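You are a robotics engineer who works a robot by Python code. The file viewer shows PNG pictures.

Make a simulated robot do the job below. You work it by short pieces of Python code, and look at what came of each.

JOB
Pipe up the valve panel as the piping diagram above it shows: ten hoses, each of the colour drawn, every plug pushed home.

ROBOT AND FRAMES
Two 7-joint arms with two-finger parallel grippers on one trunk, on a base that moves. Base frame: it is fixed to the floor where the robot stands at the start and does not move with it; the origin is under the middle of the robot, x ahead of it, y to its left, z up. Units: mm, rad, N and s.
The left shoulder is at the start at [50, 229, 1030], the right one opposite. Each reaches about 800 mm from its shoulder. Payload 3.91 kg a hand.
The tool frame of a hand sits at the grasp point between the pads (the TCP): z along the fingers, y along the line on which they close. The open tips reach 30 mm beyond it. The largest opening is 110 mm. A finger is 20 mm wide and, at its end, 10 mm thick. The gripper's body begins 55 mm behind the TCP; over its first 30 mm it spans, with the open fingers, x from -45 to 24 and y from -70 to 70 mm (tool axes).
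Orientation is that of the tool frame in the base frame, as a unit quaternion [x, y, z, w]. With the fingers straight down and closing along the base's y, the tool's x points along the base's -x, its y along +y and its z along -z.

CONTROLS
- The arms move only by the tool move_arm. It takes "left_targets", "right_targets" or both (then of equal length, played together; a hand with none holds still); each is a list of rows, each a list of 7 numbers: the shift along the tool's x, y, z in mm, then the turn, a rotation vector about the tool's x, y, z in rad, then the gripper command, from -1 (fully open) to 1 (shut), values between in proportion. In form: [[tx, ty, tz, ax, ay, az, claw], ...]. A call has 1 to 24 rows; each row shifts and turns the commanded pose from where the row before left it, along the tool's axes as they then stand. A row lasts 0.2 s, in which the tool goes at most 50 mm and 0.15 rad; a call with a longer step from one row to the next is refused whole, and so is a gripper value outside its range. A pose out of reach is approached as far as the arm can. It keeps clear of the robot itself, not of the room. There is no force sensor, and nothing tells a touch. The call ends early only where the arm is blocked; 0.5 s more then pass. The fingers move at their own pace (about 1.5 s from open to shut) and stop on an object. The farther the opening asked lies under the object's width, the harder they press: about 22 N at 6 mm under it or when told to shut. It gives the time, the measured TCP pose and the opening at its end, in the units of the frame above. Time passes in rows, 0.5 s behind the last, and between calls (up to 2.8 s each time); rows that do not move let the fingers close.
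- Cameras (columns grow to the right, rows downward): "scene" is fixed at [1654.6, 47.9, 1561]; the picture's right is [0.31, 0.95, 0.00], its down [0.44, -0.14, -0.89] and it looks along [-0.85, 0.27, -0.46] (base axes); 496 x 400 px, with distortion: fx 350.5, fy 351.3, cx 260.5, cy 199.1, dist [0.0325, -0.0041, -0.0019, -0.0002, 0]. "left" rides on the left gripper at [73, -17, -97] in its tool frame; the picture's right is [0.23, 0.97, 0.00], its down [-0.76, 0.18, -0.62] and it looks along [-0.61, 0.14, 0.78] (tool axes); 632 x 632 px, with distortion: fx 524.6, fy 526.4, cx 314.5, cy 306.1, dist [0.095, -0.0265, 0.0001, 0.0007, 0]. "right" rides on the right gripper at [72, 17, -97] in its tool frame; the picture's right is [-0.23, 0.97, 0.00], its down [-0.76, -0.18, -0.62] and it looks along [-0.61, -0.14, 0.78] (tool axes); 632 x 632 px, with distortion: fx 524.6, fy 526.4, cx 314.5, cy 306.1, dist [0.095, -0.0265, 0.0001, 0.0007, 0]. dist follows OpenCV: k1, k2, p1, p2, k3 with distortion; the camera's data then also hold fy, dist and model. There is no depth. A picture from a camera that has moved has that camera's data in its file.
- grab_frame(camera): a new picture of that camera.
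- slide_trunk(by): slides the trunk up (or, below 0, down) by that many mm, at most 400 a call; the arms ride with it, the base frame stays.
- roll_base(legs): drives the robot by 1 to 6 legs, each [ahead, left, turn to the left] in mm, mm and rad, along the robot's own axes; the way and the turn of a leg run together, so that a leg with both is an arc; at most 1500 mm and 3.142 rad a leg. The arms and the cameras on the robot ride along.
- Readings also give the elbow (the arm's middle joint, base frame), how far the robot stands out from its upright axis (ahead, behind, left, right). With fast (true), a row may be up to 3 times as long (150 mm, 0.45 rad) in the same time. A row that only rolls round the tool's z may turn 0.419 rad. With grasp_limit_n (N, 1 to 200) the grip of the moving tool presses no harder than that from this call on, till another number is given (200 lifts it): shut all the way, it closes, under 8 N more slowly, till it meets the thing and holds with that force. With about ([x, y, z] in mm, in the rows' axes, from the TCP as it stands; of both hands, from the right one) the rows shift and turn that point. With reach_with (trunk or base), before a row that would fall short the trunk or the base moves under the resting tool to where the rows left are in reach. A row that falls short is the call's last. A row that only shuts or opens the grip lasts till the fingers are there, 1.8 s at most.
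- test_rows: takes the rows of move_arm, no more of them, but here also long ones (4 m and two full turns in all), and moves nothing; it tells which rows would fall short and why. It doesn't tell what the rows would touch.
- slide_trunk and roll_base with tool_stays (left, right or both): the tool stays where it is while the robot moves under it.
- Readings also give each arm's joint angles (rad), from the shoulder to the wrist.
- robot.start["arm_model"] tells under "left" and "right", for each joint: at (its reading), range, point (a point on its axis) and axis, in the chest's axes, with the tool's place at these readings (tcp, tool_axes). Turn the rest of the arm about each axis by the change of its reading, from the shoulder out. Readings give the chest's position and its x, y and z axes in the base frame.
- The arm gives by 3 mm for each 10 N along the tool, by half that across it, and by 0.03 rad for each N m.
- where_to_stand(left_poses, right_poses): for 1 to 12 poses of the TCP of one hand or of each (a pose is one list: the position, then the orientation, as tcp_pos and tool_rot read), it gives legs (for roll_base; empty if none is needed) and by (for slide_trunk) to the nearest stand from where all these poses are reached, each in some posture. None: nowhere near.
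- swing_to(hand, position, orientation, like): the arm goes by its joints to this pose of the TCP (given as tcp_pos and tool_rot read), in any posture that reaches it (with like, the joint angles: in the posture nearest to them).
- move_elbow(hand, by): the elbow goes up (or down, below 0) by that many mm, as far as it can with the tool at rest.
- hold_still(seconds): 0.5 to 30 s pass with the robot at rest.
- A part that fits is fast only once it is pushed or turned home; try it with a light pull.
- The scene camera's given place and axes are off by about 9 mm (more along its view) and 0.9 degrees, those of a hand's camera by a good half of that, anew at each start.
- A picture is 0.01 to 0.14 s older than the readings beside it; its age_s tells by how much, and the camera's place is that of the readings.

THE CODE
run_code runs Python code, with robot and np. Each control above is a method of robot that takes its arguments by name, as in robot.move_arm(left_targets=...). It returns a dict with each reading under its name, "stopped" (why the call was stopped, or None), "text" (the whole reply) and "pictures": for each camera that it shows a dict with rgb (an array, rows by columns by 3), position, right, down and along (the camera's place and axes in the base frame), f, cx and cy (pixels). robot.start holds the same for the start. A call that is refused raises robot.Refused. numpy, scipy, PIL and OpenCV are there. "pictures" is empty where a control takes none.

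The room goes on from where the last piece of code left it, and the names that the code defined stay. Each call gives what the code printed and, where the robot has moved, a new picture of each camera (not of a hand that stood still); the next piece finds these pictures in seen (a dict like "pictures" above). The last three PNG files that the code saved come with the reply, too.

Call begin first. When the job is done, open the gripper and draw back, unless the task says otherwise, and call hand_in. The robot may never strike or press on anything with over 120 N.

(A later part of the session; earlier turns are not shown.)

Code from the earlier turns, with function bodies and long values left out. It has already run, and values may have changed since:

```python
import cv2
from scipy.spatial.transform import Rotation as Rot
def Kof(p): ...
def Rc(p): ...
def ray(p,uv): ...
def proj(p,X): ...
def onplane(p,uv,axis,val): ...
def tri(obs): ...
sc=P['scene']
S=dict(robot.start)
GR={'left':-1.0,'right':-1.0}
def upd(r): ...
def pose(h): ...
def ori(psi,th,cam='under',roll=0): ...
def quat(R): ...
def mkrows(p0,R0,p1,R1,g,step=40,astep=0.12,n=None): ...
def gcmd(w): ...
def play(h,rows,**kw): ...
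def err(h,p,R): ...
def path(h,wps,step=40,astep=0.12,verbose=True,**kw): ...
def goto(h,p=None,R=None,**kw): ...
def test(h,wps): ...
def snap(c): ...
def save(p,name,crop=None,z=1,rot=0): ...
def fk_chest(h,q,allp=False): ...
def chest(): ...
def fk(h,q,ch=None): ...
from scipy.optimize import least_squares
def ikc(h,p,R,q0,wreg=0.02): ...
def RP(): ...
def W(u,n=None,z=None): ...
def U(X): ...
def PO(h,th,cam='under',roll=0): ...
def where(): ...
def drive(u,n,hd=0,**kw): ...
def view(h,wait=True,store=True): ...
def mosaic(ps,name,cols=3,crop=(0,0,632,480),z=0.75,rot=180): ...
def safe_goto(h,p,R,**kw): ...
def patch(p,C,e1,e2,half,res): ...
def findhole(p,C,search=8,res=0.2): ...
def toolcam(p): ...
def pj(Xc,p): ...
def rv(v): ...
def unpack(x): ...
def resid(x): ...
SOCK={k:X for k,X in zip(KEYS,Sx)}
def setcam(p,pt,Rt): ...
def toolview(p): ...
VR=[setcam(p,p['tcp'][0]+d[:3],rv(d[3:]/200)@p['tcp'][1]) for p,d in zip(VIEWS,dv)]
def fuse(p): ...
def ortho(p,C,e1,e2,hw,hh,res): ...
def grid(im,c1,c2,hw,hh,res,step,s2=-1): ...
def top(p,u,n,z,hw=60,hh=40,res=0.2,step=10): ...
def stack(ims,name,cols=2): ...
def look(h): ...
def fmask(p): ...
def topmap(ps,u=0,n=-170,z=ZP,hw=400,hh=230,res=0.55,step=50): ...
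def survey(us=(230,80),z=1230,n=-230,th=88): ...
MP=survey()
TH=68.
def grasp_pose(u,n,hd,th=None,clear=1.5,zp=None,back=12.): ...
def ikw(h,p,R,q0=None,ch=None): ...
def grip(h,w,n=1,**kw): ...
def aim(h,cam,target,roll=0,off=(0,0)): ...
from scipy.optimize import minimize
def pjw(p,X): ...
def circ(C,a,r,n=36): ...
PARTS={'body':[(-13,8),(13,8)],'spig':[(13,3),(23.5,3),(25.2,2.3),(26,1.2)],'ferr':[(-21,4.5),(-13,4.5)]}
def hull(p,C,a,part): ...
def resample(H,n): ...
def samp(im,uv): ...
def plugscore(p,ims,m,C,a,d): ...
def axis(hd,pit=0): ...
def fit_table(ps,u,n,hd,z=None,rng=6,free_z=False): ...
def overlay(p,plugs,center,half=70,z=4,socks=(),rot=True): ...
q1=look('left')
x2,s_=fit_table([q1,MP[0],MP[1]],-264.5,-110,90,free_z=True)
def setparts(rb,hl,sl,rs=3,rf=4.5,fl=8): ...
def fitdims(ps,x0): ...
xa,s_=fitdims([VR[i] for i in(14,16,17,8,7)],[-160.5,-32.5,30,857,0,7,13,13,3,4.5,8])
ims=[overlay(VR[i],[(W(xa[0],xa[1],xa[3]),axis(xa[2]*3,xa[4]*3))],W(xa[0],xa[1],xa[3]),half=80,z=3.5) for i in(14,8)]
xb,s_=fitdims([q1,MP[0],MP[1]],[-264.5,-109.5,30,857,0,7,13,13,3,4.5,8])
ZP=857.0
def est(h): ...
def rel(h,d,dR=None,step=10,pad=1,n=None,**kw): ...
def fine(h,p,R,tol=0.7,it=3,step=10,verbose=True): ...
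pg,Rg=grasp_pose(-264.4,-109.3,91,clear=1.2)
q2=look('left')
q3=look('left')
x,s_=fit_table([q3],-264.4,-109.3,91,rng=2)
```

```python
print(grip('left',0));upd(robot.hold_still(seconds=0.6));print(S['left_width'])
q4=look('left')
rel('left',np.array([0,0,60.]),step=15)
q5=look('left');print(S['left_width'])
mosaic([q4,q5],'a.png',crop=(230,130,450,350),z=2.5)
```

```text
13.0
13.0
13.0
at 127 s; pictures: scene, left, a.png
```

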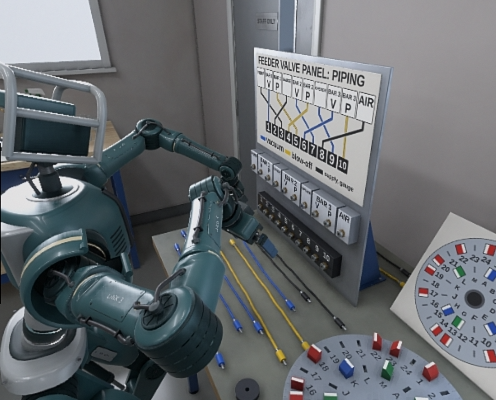

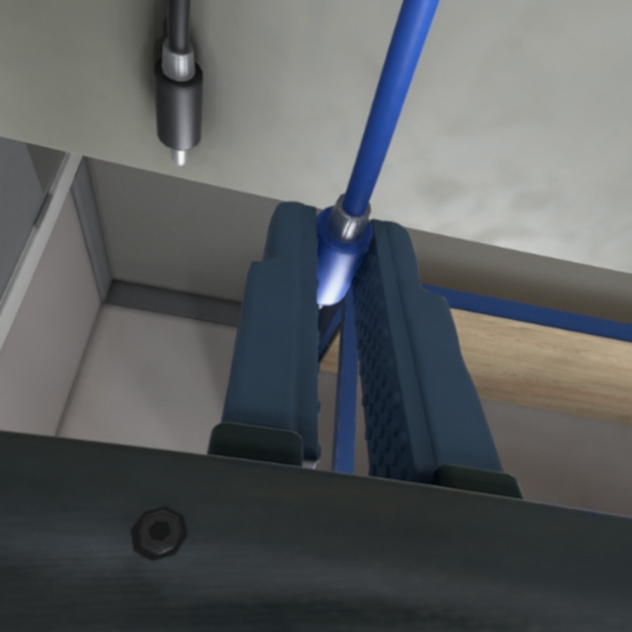

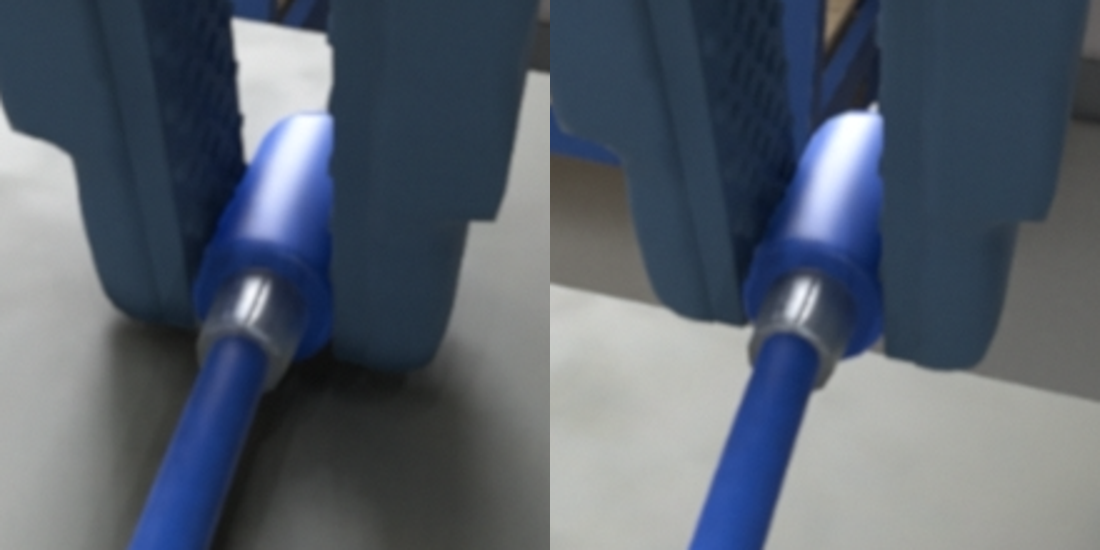

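```python
PL={}
def nominal(h,th=None,back=12.,clear=1.2):
    p,R=grasp_pose(0,0,0,th=th,clear=clear,back=back);return R.T@(W(0,0,ZP)-p),R.T@axis(0)
PL['left']=nominal('left');print(PL)
NV=RP()[:,1];UV=RP()[:,0];ZV=np.array([0,0,1.]);TIP=25.9
def ins_pose(h,k,gap,roll=0,dz=0,du=0):
    c,a=PL[h];yt=np.array([0,1.,0]);yt=yt-a*(yt@a);yt/=np.linalg.norm(yt)
    yw=rv(NV*np.radians(roll))@(-UV)
    R=np.array([NV,yw,np.cross(NV,yw)]).T@np.array([a,yt,np.cross(a,yt)])
    return SOCK[k]-NV*(gap+TIP)+ZV*dz+UV*du-R@c,R
def obs_pose(h,k,ang=55,dist=280,el=15):
    sg=1 if h=='right' else -1;T=SOCK[k]-NV*12;a=np.radians(ang);e=np.radians(el)
    return aim(h,T+dist*(np.cos(e)*(sg*np.sin(a)*UV-np.cos(a)*NV)+np.sin(e)*ZV),T)
p,R=ins_pose('left','L1',25);print(U(p),np.degrees(Rot.from_matrix(R@PO(0,TH).T).as_rotvec()))
path('left',[(W(-235,-95,965),PO(45,TH)),(p,R)],step=15,astep=0.09)
grip('right',80)
po,Ro=obs_pose('right','L1');print(U(po))
safe_goto('right',po,Ro)
qo=look('right');qs=look('left');where()
pt,Rt=qs['tool'];C=pt+Rt@PL['left'][0];a=Rt@PL['left'][1]
stack([overlay(q,[(C,a)],C+a*20,half=hf,z=300/hf,socks=['L1','L2']) for q,hf in((qo,75),(qs,120))],'a.png')
```

```text
{'left': (array([-1.85,  0.  , 27.45]), array([-0.93, -0.  ,  0.37]))}
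[-198.    -62.9   959.54] [0. 0. 0.]
left at [559.5, 317.3, 961.3] err [-1.21  0.76  1.76] [-0.35  0.18  0.41] w 13.0
[-85.95 -90.83 983.82]
right at [676.0, 305.7, 985.0] err [ 0.22 -1.06  1.18] [-0.33 -0.06  0.17] w 79.8
chest [  -0.19 -627.91 1129.2 ] hd 0.14377461104129452
left [-199.18  -61.95  961.4 ] elbow [-406.16 -334.45 1206.4 ] [1.908, 0.668, -2.025, 1.634, 1.497, -1.101, 0.995] 13.0
right [-85.44 -90.97 983.8 ] elbow [ 303.5  -277.37 1165.6 ] [1.698, 0.3, -1.768, 1.518, 1.604, -0.663, 0.194] 79.8
at 135 s; pictures: scene, right, left, a.png
```

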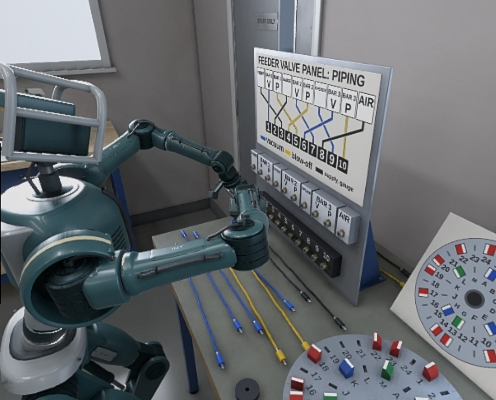

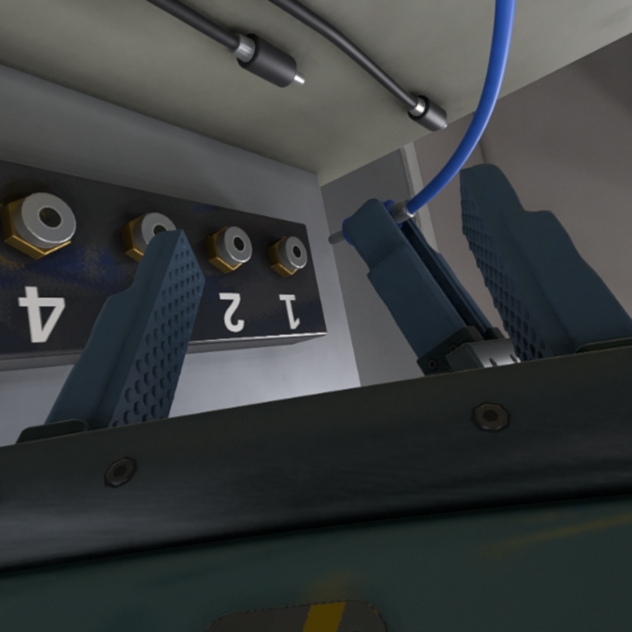

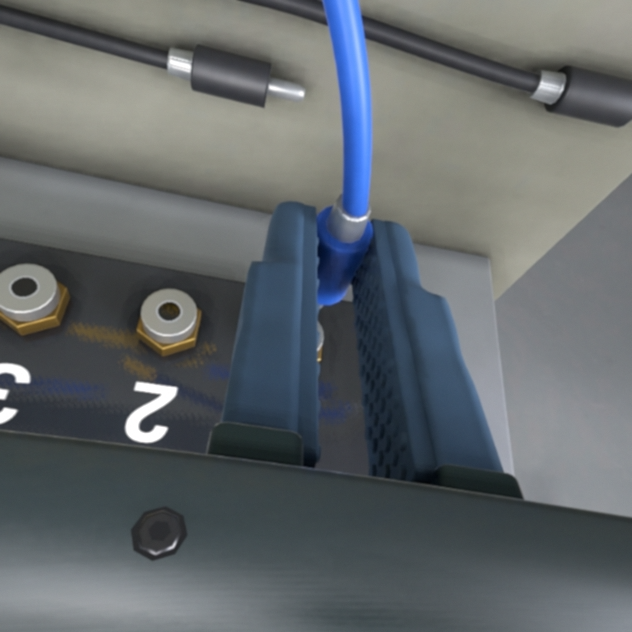

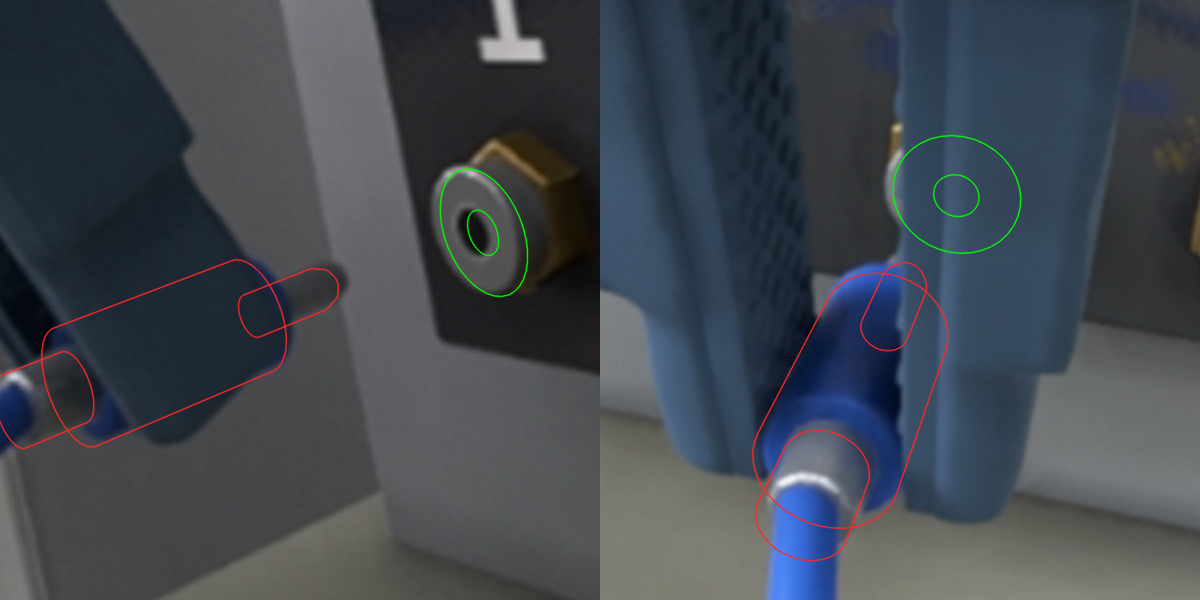

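```python
USED=set()
def refine(p,verbose=True):
    ob=[];m=fmask(p)
    for k,C in SOCK.items():
        if k in USED: continue
        d=p['position']-C
        if -d@NV/np.linalg.norm(d)<0.4: continue
        f=findhole(p,C,3.0)
        if f and f[1]>0.9 and m[int(f[0][1]),int(f[0][0])]>0: ob.append((C,f[0],k))
    if not ob:
        if verbose: print(' refine',p['hand'],'no holes')
        return p
    X=np.array([o[0] for o in ob]);uv=np.array([o[1] for o in ob]);pt,Rt=p['tool']
    def f(x): return np.r_[((pjw(setcam(p,pt+x[:3],rv(x[3:]/200)@Rt),X)-uv)/0.25).ravel(),x[:3]/0.45,x[3:]/0.15]
    r=least_squares(f,np.zeros(6),loss='soft_l1',f_scale=2);x=r.x
    if verbose: print(' refine',p['hand'],[o[2] for o in ob],x[:3]@RP(),'res',np.abs(r.fun[:-6]).max()*0.25)
    return setcam(p,pt+x[:3],rv(x[3:]/200)@Rt)
def nearfinger(p,pt,Rt,w,grow=0.6):
    sy=np.sign((Rt.T@(p['position']-pt))[1]);m=np.full((632,632),255,np.uint8)
    for box in([(x,y,z) for x in(-10-grow,10+grow) for y in(w/2-grow,w/2+10) for z in(0,29.5+grow)],[(x,y,z) for x in(-11.5,11.5) for y in(w/2-grow,w/2+16) for z in(-45,5)]):
        X=pt+(np.array(box)*[1,sy,1])@Rt.T;cv2.fillConvexPoly(m,cv2.convexHull(np.round(pjw(p,X)).astype(np.int32)),0)
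    return m
def inhand_pose(x,h):
    c0,a0=PL[h];up=np.cross(a0,[0,1.,0]);up/=np.linalg.norm(up);up*=-np.sign(up[2]);yv=np.array([0,1.,0])
    a=a0+up*np.radians(x[3]*3)+yv*np.radians(x[4]*3);return c0+a0*x[0]+up*x[1]+yv*x[2],a/np.linalg.norm(a)
def fit_inhand(h,pairs,rng=3):
    ms=[nearfinger(p,*T,13.0) for p,T in pairs];x=np.zeros(5);y0=PL[h][0][1];ya=np.degrees(PL[h][1][1])/3
    for sig,d in((1.5,1.8),(0.7,1.0)):
        ims=[cv2.GaussianBlur(p['rgb'].astype(np.float32),(0,0),sig) for p,T in pairs]
        def f(x):
            c,a=inhand_pose(x,h);tot=0
            for (p,(pt,Rt)),im,m in zip(pairs,ims,ms):
                own=p['hand']==h
                for part,n,wt in(('body',96,1),('spig',40,0.3 if own else 1.0),('ferr',32,0.4)):
                    P_,N=resample(hull(p,pt+Rt@c,Rt@a,part),n);g=np.linalg.norm(samp(im,P_+N*d)-samp(im,P_-N*d),axis=1)
                    v=samp(m,P_)>128;tot+=wt*np.sum(np.where(v,np.sqrt(np.minimum(g,60)+2),4.0))/96
            return -tot+0.08*(x[2]+y0)**2+0.3*(x[4]+ya)**2+0.01*x[3]**2
        if sig>1:
            g=np.arange(-rng,rng+.1,1.5);_,a,b,c=min((f(np.array([a,b,0,c,0])),a,b,c) for a in g for b in g for c in(-1.5,0,1.5));x=np.array([a,b,0,c,0.])
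        for it in range(2):
            r=minimize(f,x,method='Nelder-Mead',options=dict(initial_simplex=np.vstack([x,x+np.eye(5)*(0.8 if sig>1 else .4)]),xatol=0.02,fatol=1e-3));x=r.x
    print(' inhand: along %.1f up %.1f y %.1f pitch %.1f yaw %.1f score %.2f'%(*x[:3],x[3]*3,x[4]*3,-r.fun))
    return inhand_pose(x,h)
def report(h,k,qs,qo,name='a.png'):
    pt,Rt=qs['tool'];C=pt+Rt@PL[h][0];a=Rt@PL[h][1];tip=(C+a*TIP-SOCK[k])@RP()
    print(' tip (u,n,z) from',k,tip,'axis',a@RP()*57.3)
    if name: stack([overlay(q,[(C,a)],C+a*(12 if q is qo else 0),half=hf,z=250/hf,socks=[k]) for q,hf in((qo,55),(qs,80))],name)
    return tip
qo2,qs2=refine(qo),refine(qs)
PL['left']=fit_inhand('left',[(qo2,qs2['tool']),(qs2,qs2['tool'])])
report('left','L1',qs2,qo2)
```

```text
refine right ['L1', 'L2', 'L4'] [ 1.13  0.73 -0.1 ] res 0.13461688057151378
 refine left ['L3'] [ 1.02 -0.25  0.14] res 0.057107027497409035
 inhand: along 2.2 up 0.0 y -0.3 pitch 0.3 yaw 0.1 score 13.04
 tip (u,n,z) from L1 [ -0.24 -22.49   1.11] axis [-0.52 57.3   0.  ]
at 135 s; pictures: a.png
```

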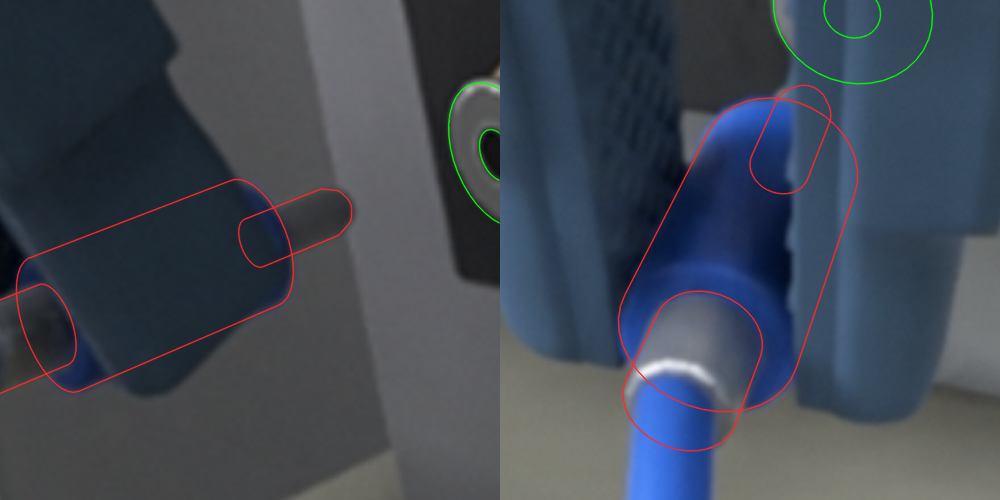

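```python
def tiperr(h,k,verbose=False):
    qs=refine(look(h),verbose);pt,Rt=qs['tool'];c,a=PL[h]
    return (pt+Rt@(c+a*TIP)-SOCK[k])@RP(),qs
def align(h,k,gap,tol=0.45,it=6,roll=0,dz=0,du=0):
    for i in range(it):
        e,qs=tiperr(h,k);pt,Rt=qs['tool'];p,R=ins_pose(h,k,gap,roll,dz,du)
        ea=np.degrees(np.linalg.norm(Rot.from_matrix(R@Rt.T).as_rotvec()))
        print('  align tip',e,'ang %.1f'%ea)
        if np.hypot(e[0]-du,e[2]-dz)<tol and abs(e[1]+gap)<1.5 and ea<1.2: break
        if ea>0.8: rel(h,p-pt,R@Rt.T,step=6)
        else: rel(h,(np.array([du,-gap,dz])-e)@RP().T,step=6)
    return e,qs
e,qs=align('left','L1',3.5)
qo=refine(look('right'));report('left','L1',qs,qo)
```

```text
align tip [ -0.24 -22.49   1.14] ang 0.6
  align tip [ 1.12 -3.42 -1.17] ang 0.6
  align tip [-0.39 -4.22  0.12] ang 0.6
 refine right ['L1', 'L2', 'L4'] [1.15 0.43 0.41] res 0.1547396751888641
 tip (u,n,z) from L1 [-0.39 -4.22  0.12] axis [-0.55 57.3   0.02]
at 138 s; pictures: scene, left, a.png
```

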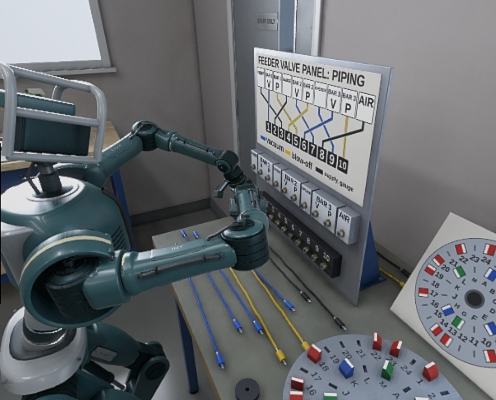

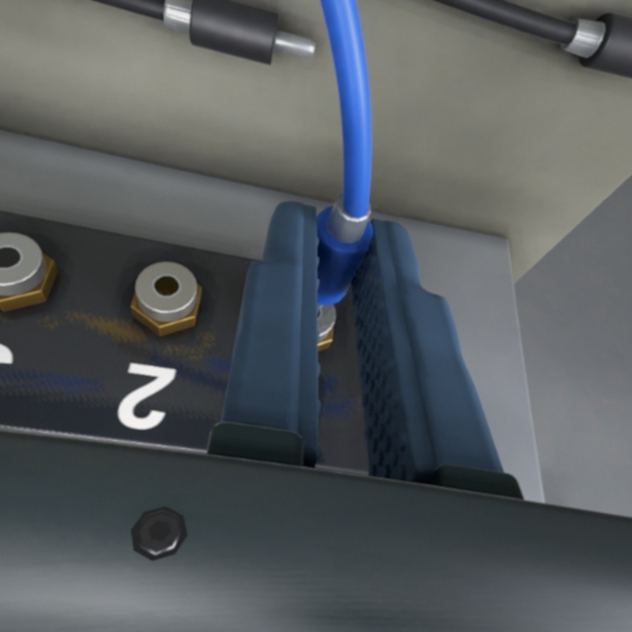

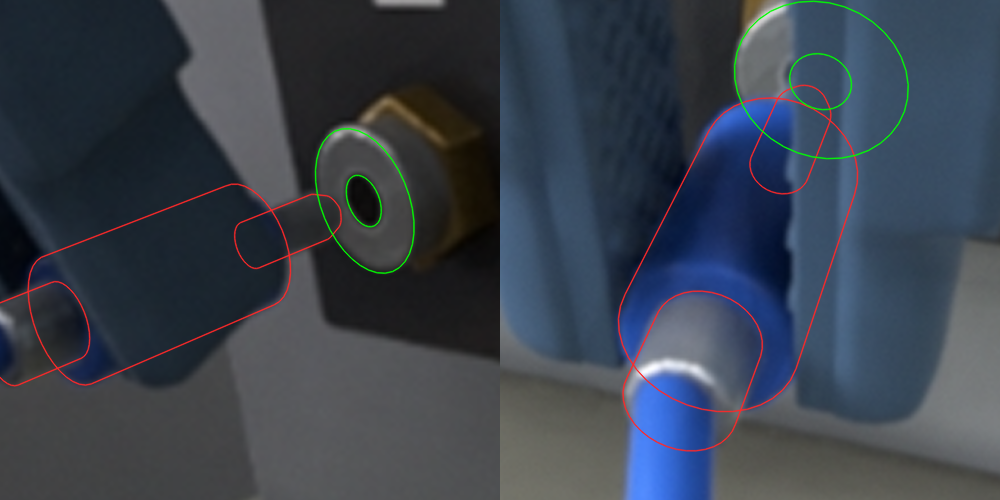

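```python
rel('left',NV*10+UV*0.3,step=2)
e,qs=tiperr('left','L1');qo=refine(look('right'));report('left','L1',qs,qo);print(S['left_width'])
```

```text
refine right ['L2', 'L4'] [0.64 0.18 0.09] res 0.0911854161487895
 tip (u,n,z) from L1 [-0.03  4.31 -0.25] axis [-0.59 57.3  -0.32]
13.0
at 141 s; pictures: scene, left, a.png
```

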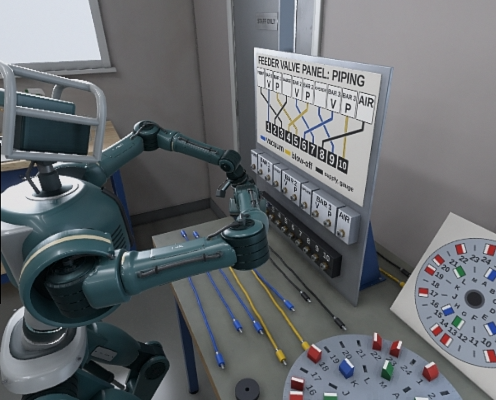

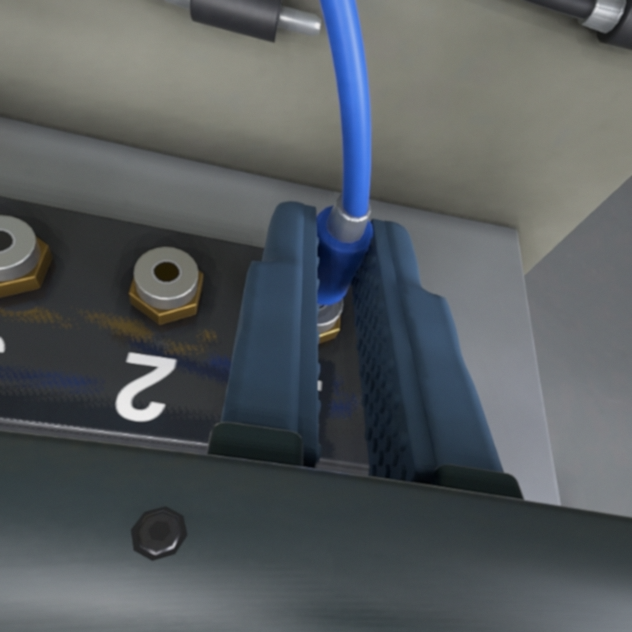

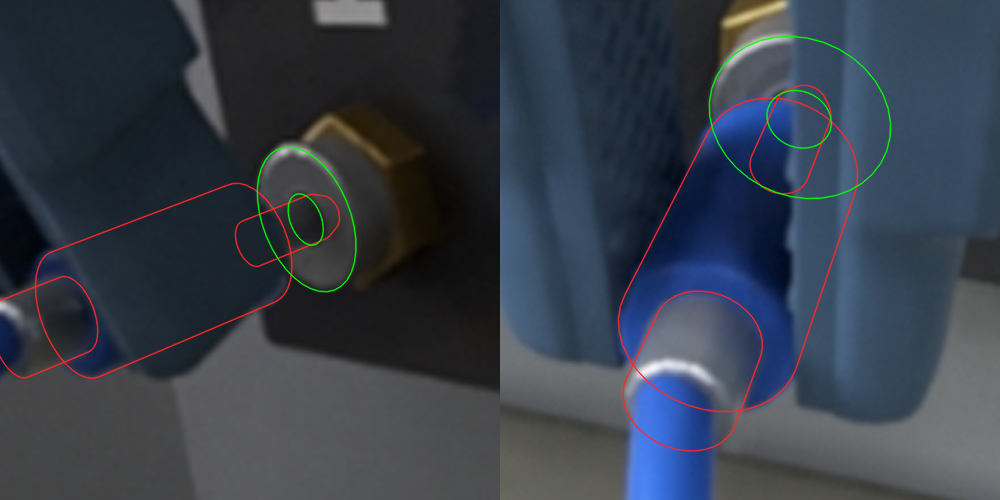

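```python
def slip(h,qa,qb):
    """image shift of the plug's ferrule in the holder's own camera, in px"""
    q=toolview(qa);c,a=PL[h];uv=pjw(q,c-a*15)[0].astype(int)
    A=qa['rgb'][uv[1]-22:uv[1]+22,uv[0]-16:uv[0]+16].astype(np.float32);B=qb['rgb'][uv[1]-47:uv[1]+47,uv[0]-31:uv[0]+31].astype(np.float32)
    s=cv2.matchTemplate(B,A,cv2.TM_CCOEFF_NORMED);iy,ix=np.unravel_index(np.argmax(s),s.shape);return int(ix-15),int(iy-25),round(float(s.max()),2)
q0=qs
for d in(5,4,3):
    rel('left',NV*d,step=1.5)
    e,qs=tiperr('left','L1');print(d,e,slip('left',q0,qs),S['left_width'])
qo=refine(look('right'));report('left','L1',qs,qo)
```

```text
5 [-0.1   7.89 -0.05] (0, 0, 1.0) 13.0
4 [-0.06  9.71 -0.21] (0, 0, 1.0) 13.0
3 [-0.11 13.38 -0.17] (0, 0, 1.0) 13.0
 refine right ['L2', 'L4'] [ 0.19  0.18 -0.1 ] res 0.06238563771796635
 tip (u,n,z) from L1 [-0.11 13.38 -0.17] axis [-0.18 57.29 -0.74]
at 146 s; pictures: scene, left, a.png
```

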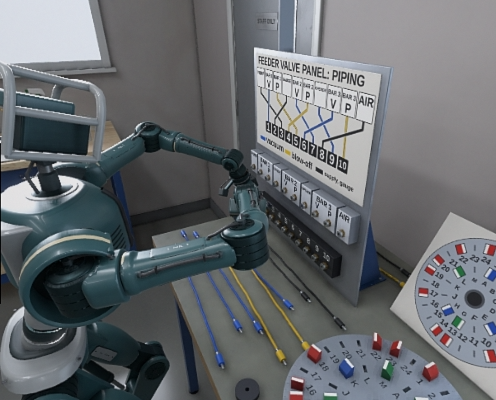

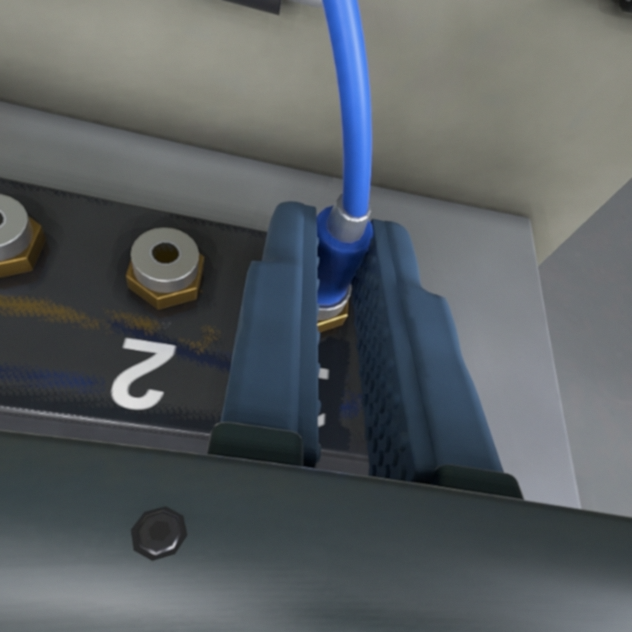

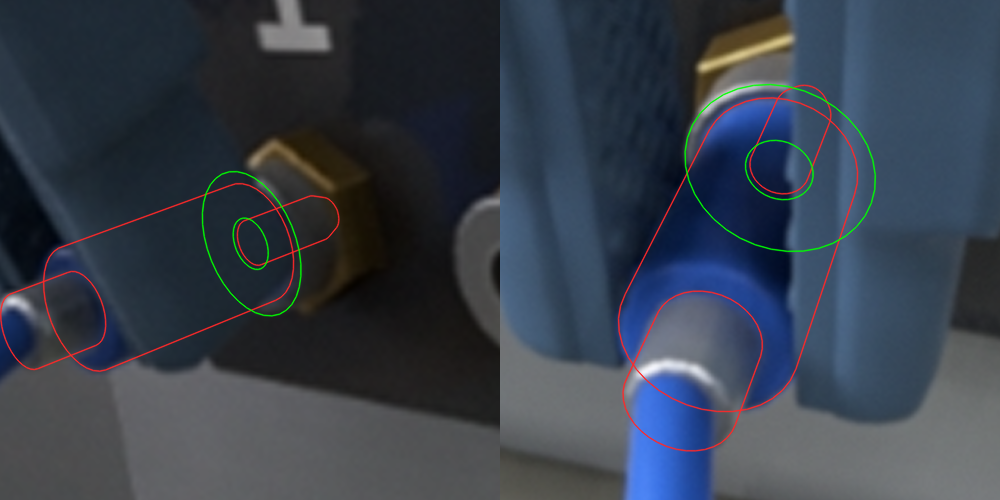

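```python
for d in(2,-4,-3,-2):
    rel('left',NV*d,step=1.5)
    e,qs=tiperr('left','L1');print(d,e,slip('left',q0,qs),S['left_width'],e[1])
```

```text
2 [-0.1  13.85 -0.22] (0, 0, 1.0) 13.0 13.846157943995664
-4 [-0.09 14.03 -0.25] (0, 0, 1.0) 13.0 14.034454195739158
-3 [-0.01 14.54 -0.53] (0, 0, 1.0) 13.0 14.541756039993011
-2 [-0.1  14.07 -0.21] (0, 0, 1.0) 13.0 14.065976726359086
at 151 s; pictures: scene
```

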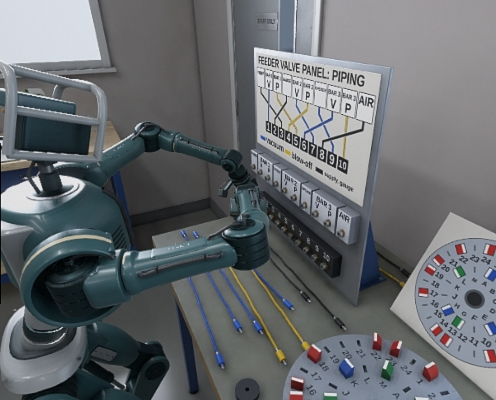

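```python
rel('left',NV*2,step=1.5)
print(grip('left',26));USED.add('L1')
rel('left',-pose('left')[1][:,2]*70,step=15)
qo=refine(look('right'));ql=refine(look('left'))
C=SOCK['L1']-NV*12.9
stack([overlay(q,[(C,NV)],C,half=55,z=250/55,socks=['L1']) for q in(qo,ql)],'b.png')
goto('right',W(120,-200,1120),PO(0,70));grip('right',110);grip('left',110)
def survey(us=(230,80),z=1200,n=-270,th=92):
    ps=[]
    for h,sg in(('left',-1),('right',1)):
        for u in us[::-1]:
            if safe_goto(h,W(sg*u,n,z),PO(0,th),verbose=False): ps.append(look(h))
    return ps
goto('right',W(230,-240,1150),PO(0,70))
MP=survey(th=88);save(topmap(MP,res=0.65),'a.png');where()
```

```text
25.8
 refine right ['L2', 'L4'] [0.74 0.44 0.07] res 0.0599853015643248
 refine left ['L2', 'L3'] [ 0.28 -0.08 -0.26] res 0.12405445550768945
right at [895.1, 229.6, 1120.7] err [-1.34 -2.06  0.7 ] [-0.    0.32 -0.18] w 79.8
right at [1009.5, 209.2, 1149.6] err [-1.9  -0.42 -0.4 ] [ 0.01 -0.02 -0.16] w 110.0
chest [   0.86 -627.06 1131.  ] hd 0.14377461104129452
left [-227.53 -269.78 1200.2 ] elbow [-458.75 -436.7  1282.3 ] [2.396, 0.901, -1.719, 1.857, 2.189, -1.883, 1.011] 110.2
right [ 230.57 -270.5  1199.7 ] elbow [ 462.94 -437.3  1287.3 ] [2.436, 0.908, -1.761, 1.868, 2.199, -1.866, 1.005] 110.0
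at 169 s; pictures: scene, right, left, b.png, a.png
```

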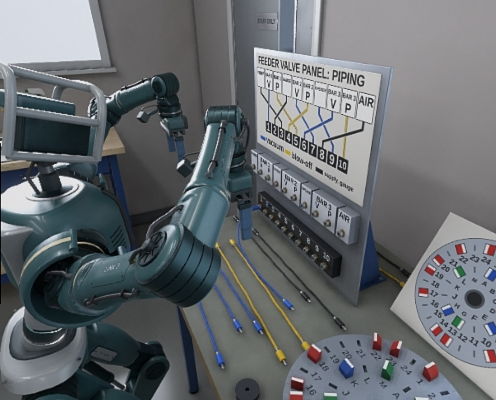

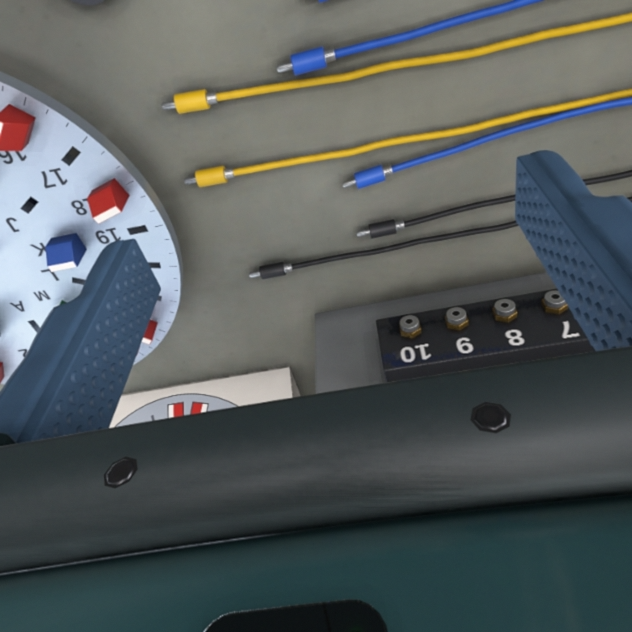

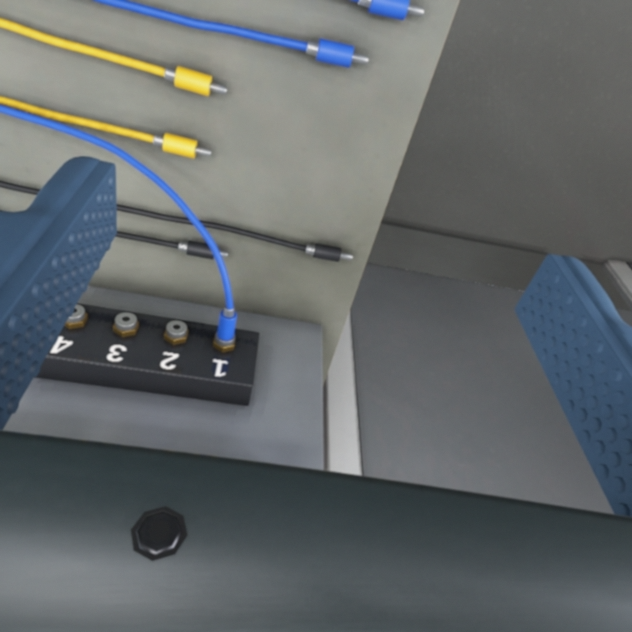

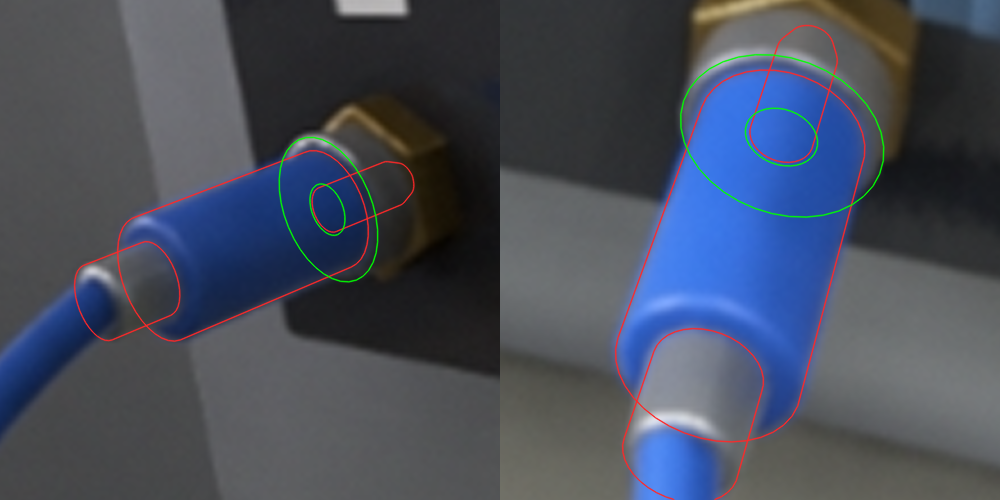

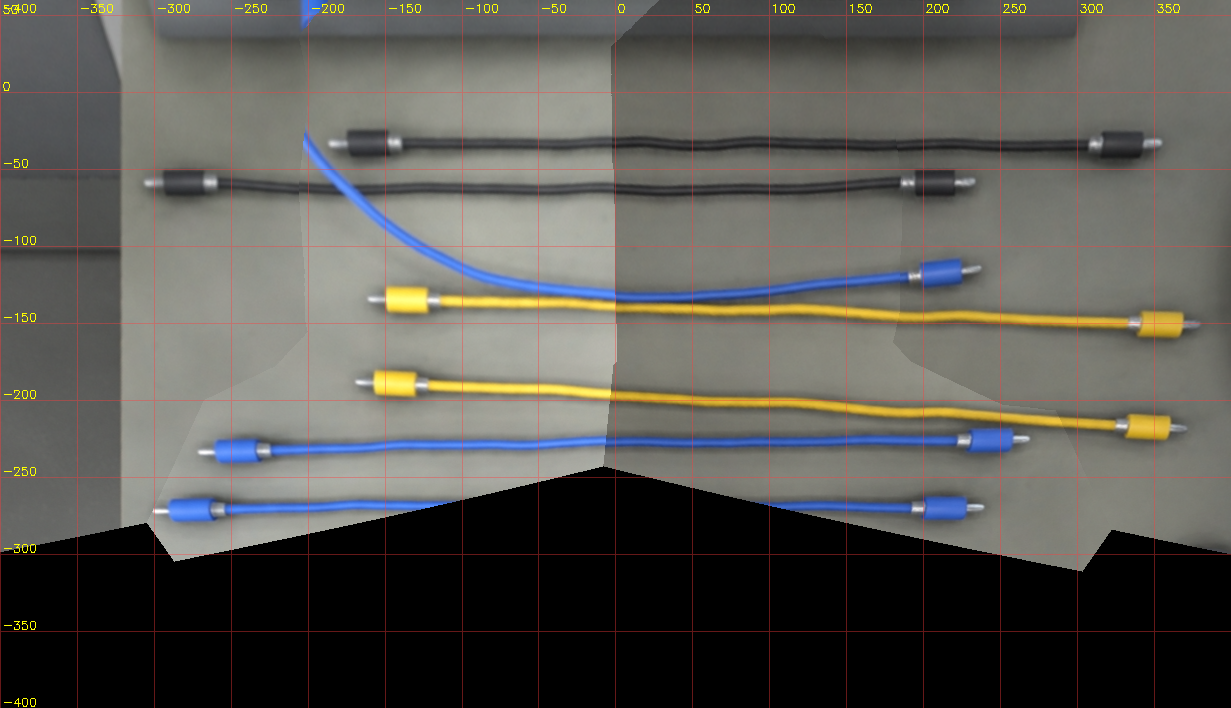

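```python
def corner_pose(u,n,hd,th=68,clear=1.3):
    R=PO(hd,th);return W(u,n,849+clear)-R@np.array([10,0,30.]),R
def rake(h,a,b,hd=0,th=68,clear=1.5):
    grip(h,0);p,R=corner_pose(*a,hd,th,clear);p2,_=corner_pose(*b,hd,th,clear)
    goto(h,p+[0,0,50],R,verbose=False);fine(h,p+[0,0,12],R,it=2,verbose=False);rel(h,p-est(h)[0],step=4)
    print('down',(est(h)[0]-p)@RP());rel(h,p2-est(h)[0],step=5)
    rel(h,(p-p2)/np.linalg.norm(p-p2)*5,step=5,pad=0);rel(h,ZV*60,step=20)
goto('left',W(-230,-230,1130),PO(0,TH),verbose=False)
goto('right',W(200,-150,1020),PO(0,TH),verbose=False)
rake('right',(168,-50),(168,-72))
grip('right',25)
goto('right',W(200,-130,1020),PO(-20,80),verbose=False)
q=look('right');save(top(q,220,-90,ZP,130,70,0.25),'a.png')
```

```text
down [-1.15  0.05 -0.05]
at 183 s; pictures: scene, right, left, a.png
```

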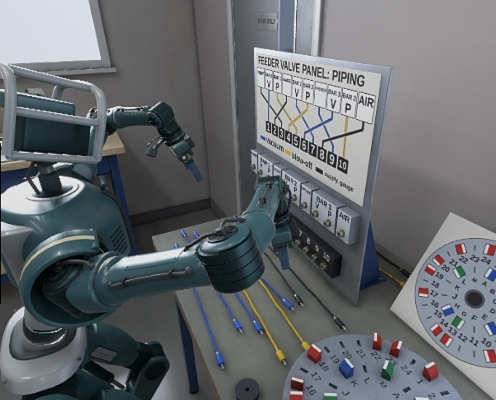

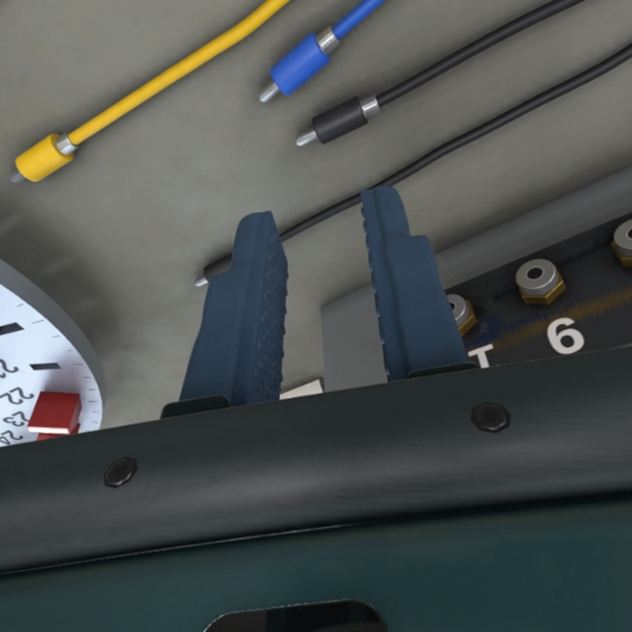

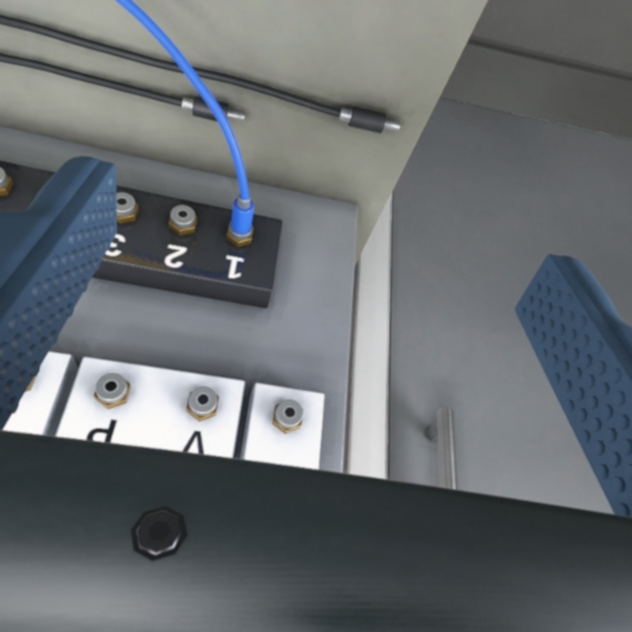

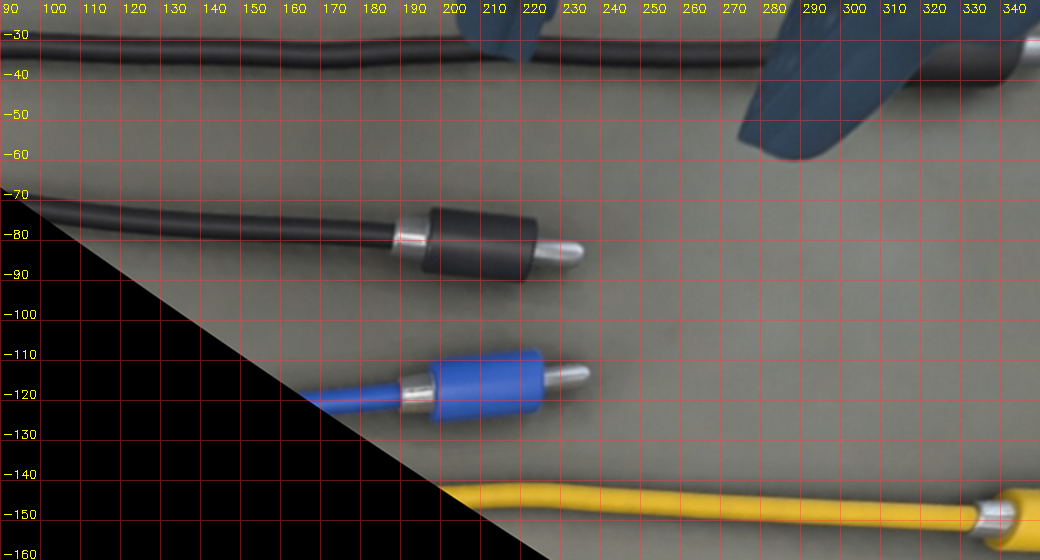

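```python
def plugscore(p,ims,m,C,a,d):
    tot=0
    for part,n,wt in(('body',64,1),('spig',24,0.15),('ferr',16,0.1)):
        P_,N=resample(hull(p,C,a,part),n);g=np.linalg.norm(samp(ims,P_+N*d)-samp(ims,P_-N*d),axis=1)
        tot+=wt*np.sum(np.where(samp(m,P_)>128,np.sqrt(np.minimum(g,60)+2),3.5))/64
    return tot
def hover(h,u,n,hd,extra=(),via=None,up=60,w=25,th=None):
    if abs(S[h+'_width']-w)>2: grip(h,w)
    pg,Rg=grasp_pose(u,n,hd,th=th,clear=1.2);ph=pg+[0,0,up]-axis(hd)*12
    wps=(list(via) if via else [])+[(ph,Rg)]
    t=test(h,wps+[(pg,Rg)])
    if 'every' not in t: print(t);return None
    path(h,wps,step=30,verbose=False)
    q=look(h);ps=[q]+list(extra);x,s_=fit_table(ps,u,n,hd,rng=4);print('plug',x,round(s_,2))
    stack([overlay(q_,[(W(x[0],x[1],x[3]),axis(x[2]))],W(x[0],x[1],x[3]),half=90,z=2.4) for q_ in ps],'h.png',cols=3)
    return x
def take(h,x,lift=60,th=None,back=11.5):
    pg,Rg=grasp_pose(x[0],x[1],x[2],th=th,clear=1.2,zp=x[3],back=back)
    fine(h,pg+[0,0,18],Rg,it=2,step=20,verbose=False);fine(h,pg,Rg,it=2,step=5,verbose=False)
    q=look(h);pt,Rt=q['tool'];print(' at grasp',(pt-pg)@RP())
    c=Rt.T@(W(x[0],x[1],x[3])-pt);c[1]=0;a=Rt.T@axis(x[2],x[4]);a[1]=0;PL[h]=(c,a/np.linalg.norm(a))
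    grip(h,0);upd(robot.hold_still(seconds=0.5));w0=S[h+'_width']
    if lift: rel(h,ZV*lift,step=15)
    print(' width',w0,S[h+'_width'])
    return 12<S[h+'_width']<14.5
x=hover('right',209.5,-81,-95,extra=[q],via=[(W(190,-130,990),PO(-95,TH))])
```

```text
plug [209.22 -81.33 -96.26 857.     0.  ] 6.4
at 187 s; pictures: scene, right, h.png
```

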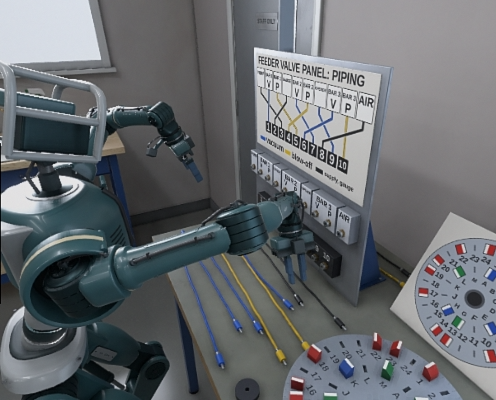

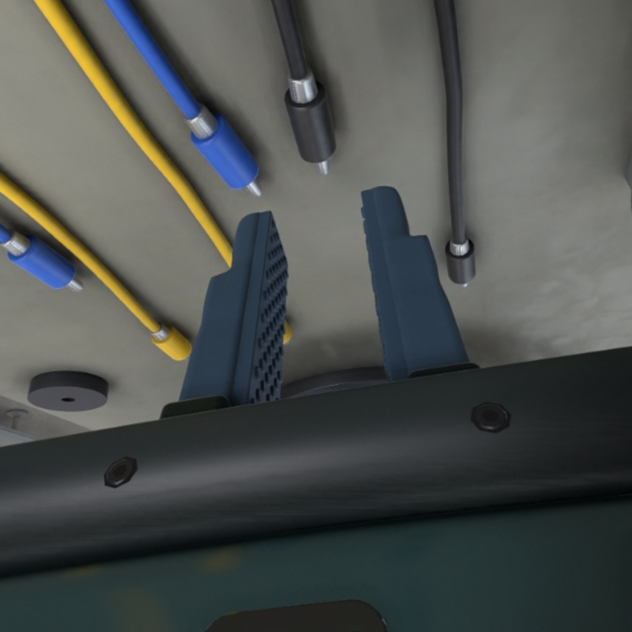

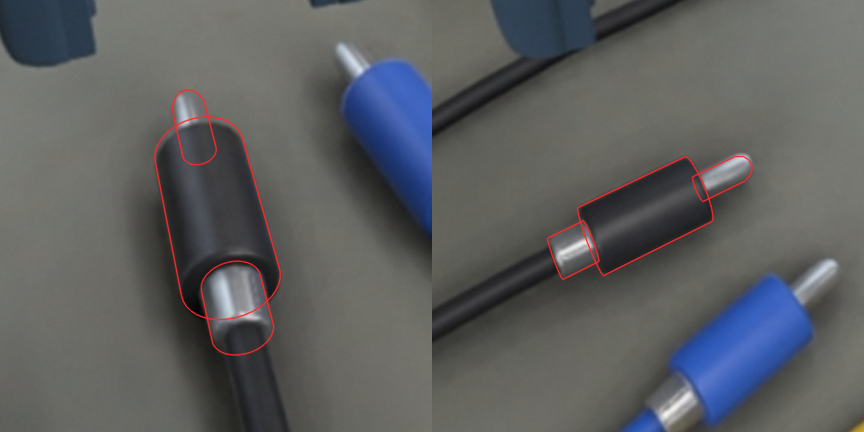

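```python
ok=take('right',x)
wp=[(W(260,-130,1050),PO(-90,TH)),(W(330,-140,1250),PO(-60,55)),(W(300,-130,1370),PO(0,45))]
print(test('right',wp))
if ok:
    path('right',wp[:1],step=20)
    print(S['right_width'])
```

```text
at grasp [-0.07 -0.59 -0.42]
 width 13.1 13.1
every row is in reach
right at [1022.4, 321.6, 1050.2] err [-1.16 -1.39  0.2 ] [-0.07  0.37  0.09] w 13.1
13.1
at 195 s; pictures: scene, right
```

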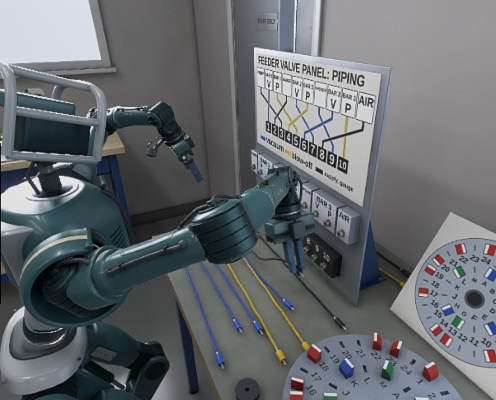

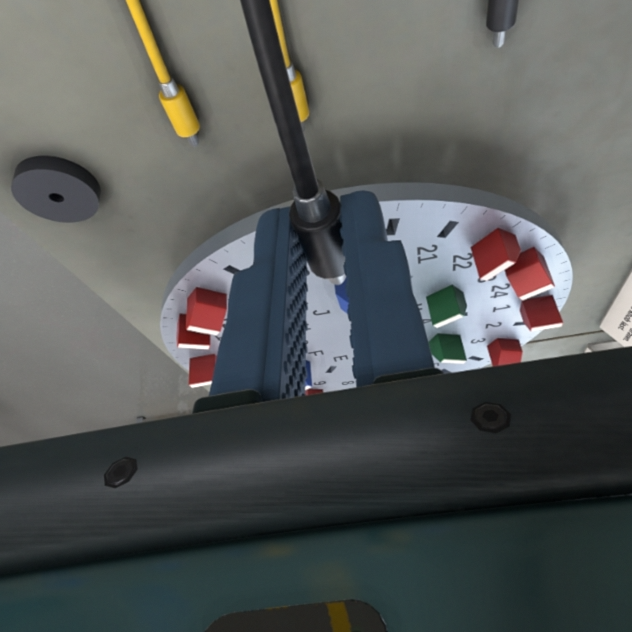

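```python
wp=[(W(250,-125,1250),PO(-80,55)),(W(230,-120,1380),PO(-60,45))]
print(test('right',wp))
path('right',wp,step=14,astep=0.06)
p,R=aim('left',W(-200,-330,1100),W(170,-130,1000));safe_goto('left',p,R)
upd(robot.hold_still(seconds=2));where()
```

```text
every row is in reach
right at [991.5, 330.5, 1379.4] err [-0.85  2.4  -0.6 ] [ 0.07 -0.11 -0.43] w 13.1
left at [686.7, 129.5, 1085.9] err [-0.59 -0.04 -1.33] [ 0.22  0.22 -0.11] w 110.2
chest [   0.32 -627.28 1132.7 ] hd 0.14377461104129452
left [-103.2  -267.59 1085.8 ] elbow [-500.36 -439.73 1186.9 ] [1.984, 1.138, -1.677, 2.339, 1.894, -0.85, 0.017] 110.2
right [ 229.51 -117.7  1379.5 ] elbow [ 274.61 -401.65 1385.8 ] [2.569, 0.211, -2.07, 0.967, 1.637, -1.963, 1.4] 13.1
at 207 s; pictures: scene, right, left
```

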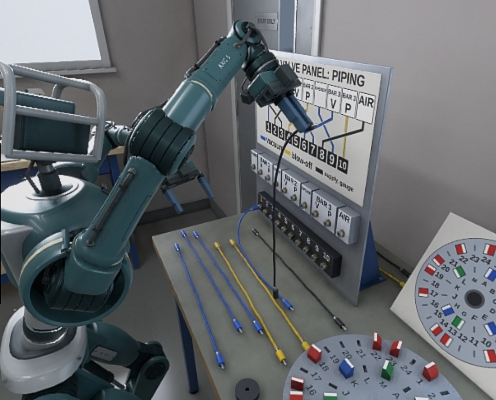

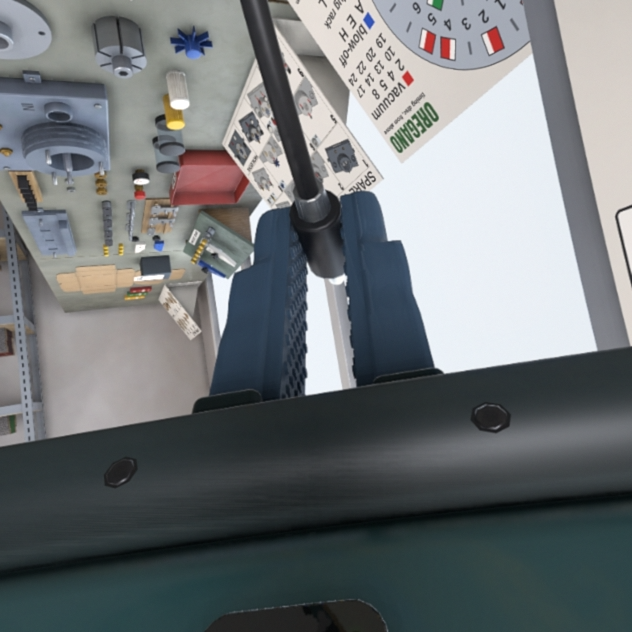

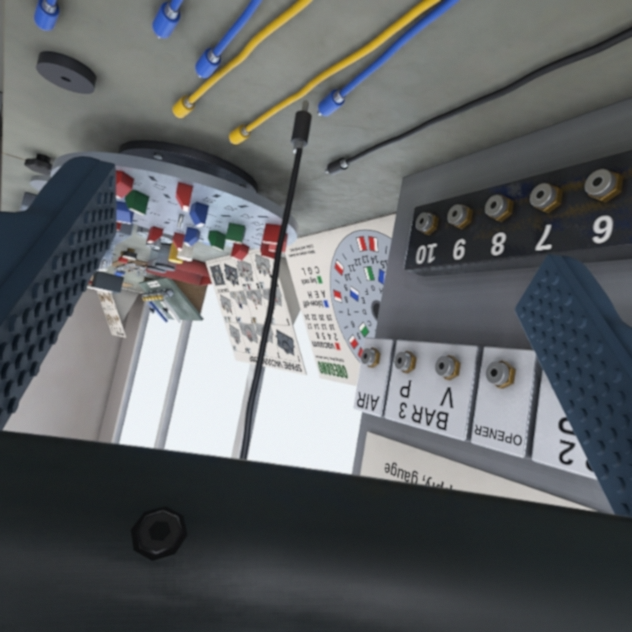

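```python
pts=[(SOCK['U1'],(760,499)),(SOCK['U4'],(827,550)),(SOCK['U10'],(1019,701)),(SOCK['L10'],(967,798)),(SOCK['L2'],(795,634)),(W(299,45,849),(1071,919)),(W(-307,-58,857),(704,649)),(W(354,-33,857),(1039,990)),(W(379,-150,857),(930,1062)),(W(371,-218,857),(857,1094)),(W(-168,-188,857),(648,729)),(W(270,-225,857),(787,1003)),(W(-271,-233,857),(583,695))]
del pts[8]
Xs=np.array([a for a,b in pts]);uvs=(np.array([b for a,b in pts])+0.5)/3-0.5
def scmod(p,x):
    q=dict(p);q['position']=sc['position']+x[:3];q['right'],q['down'],q['along']=(rv(x[3:]/1000)@Rc(sc)).T;return q
r=least_squares(lambda x:np.r_[(pjw(scmod(sc,x),Xs)-uvs).ravel()/0.5,x[:3]/12,x[3:]/15],np.zeros(6),loss='soft_l1');SCX=r.x;print(SCX,np.abs(r.fun[:-6]).max()*.5)
def scene(): return scmod(snap('scene'),SCX)
ql=look('left');print('tip',U(tri([(ql,(306,101)),(scene(),(275.5,299))])[0]),U(pose('right')[0]))
goto('left',W(-330,-260,1100),PO(-10,65),verbose=False)
drive(-110,-620)
wp=[(W(190,-110,1385),PO(10,45)),(W(215,-75,1385),PO(70,45))]
print(test('right',wp))
```

```text
[ -9.26  -1.04 -14.01  -9.28   7.81   7.24] 1.3534137405954993
tip [ 196.61 -148.63  874.89] [ 229.51 -117.7  1379.5 ]
chest [-107.57 -620.47 1132.7 ] hd 0.14942928321792692
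left [-437.81 -255.42 1101.1 ] elbow [-644.54 -531.41 1152.7 ] [2.114, 1.487, -1.578, 2.255, 1.7, -1.599, 0.613] 110.2
right [ 121.57 -111.18 1380.  ] elbow [ 167.51 -395.58 1386.2 ] [2.569, 0.211, -2.07, 0.967, 1.637, -1.963, 1.401] 13.1
right hand would fall short: row 2 (row 2: the arm is stretched; short by 7.0 mm and 0.14 rad; the last pose is in reach with the trunk moved by 150.0 mm; with reach_with the robot looks for a place from which the rows are in reach)
at 217 s; pictures: scene, right, left
```

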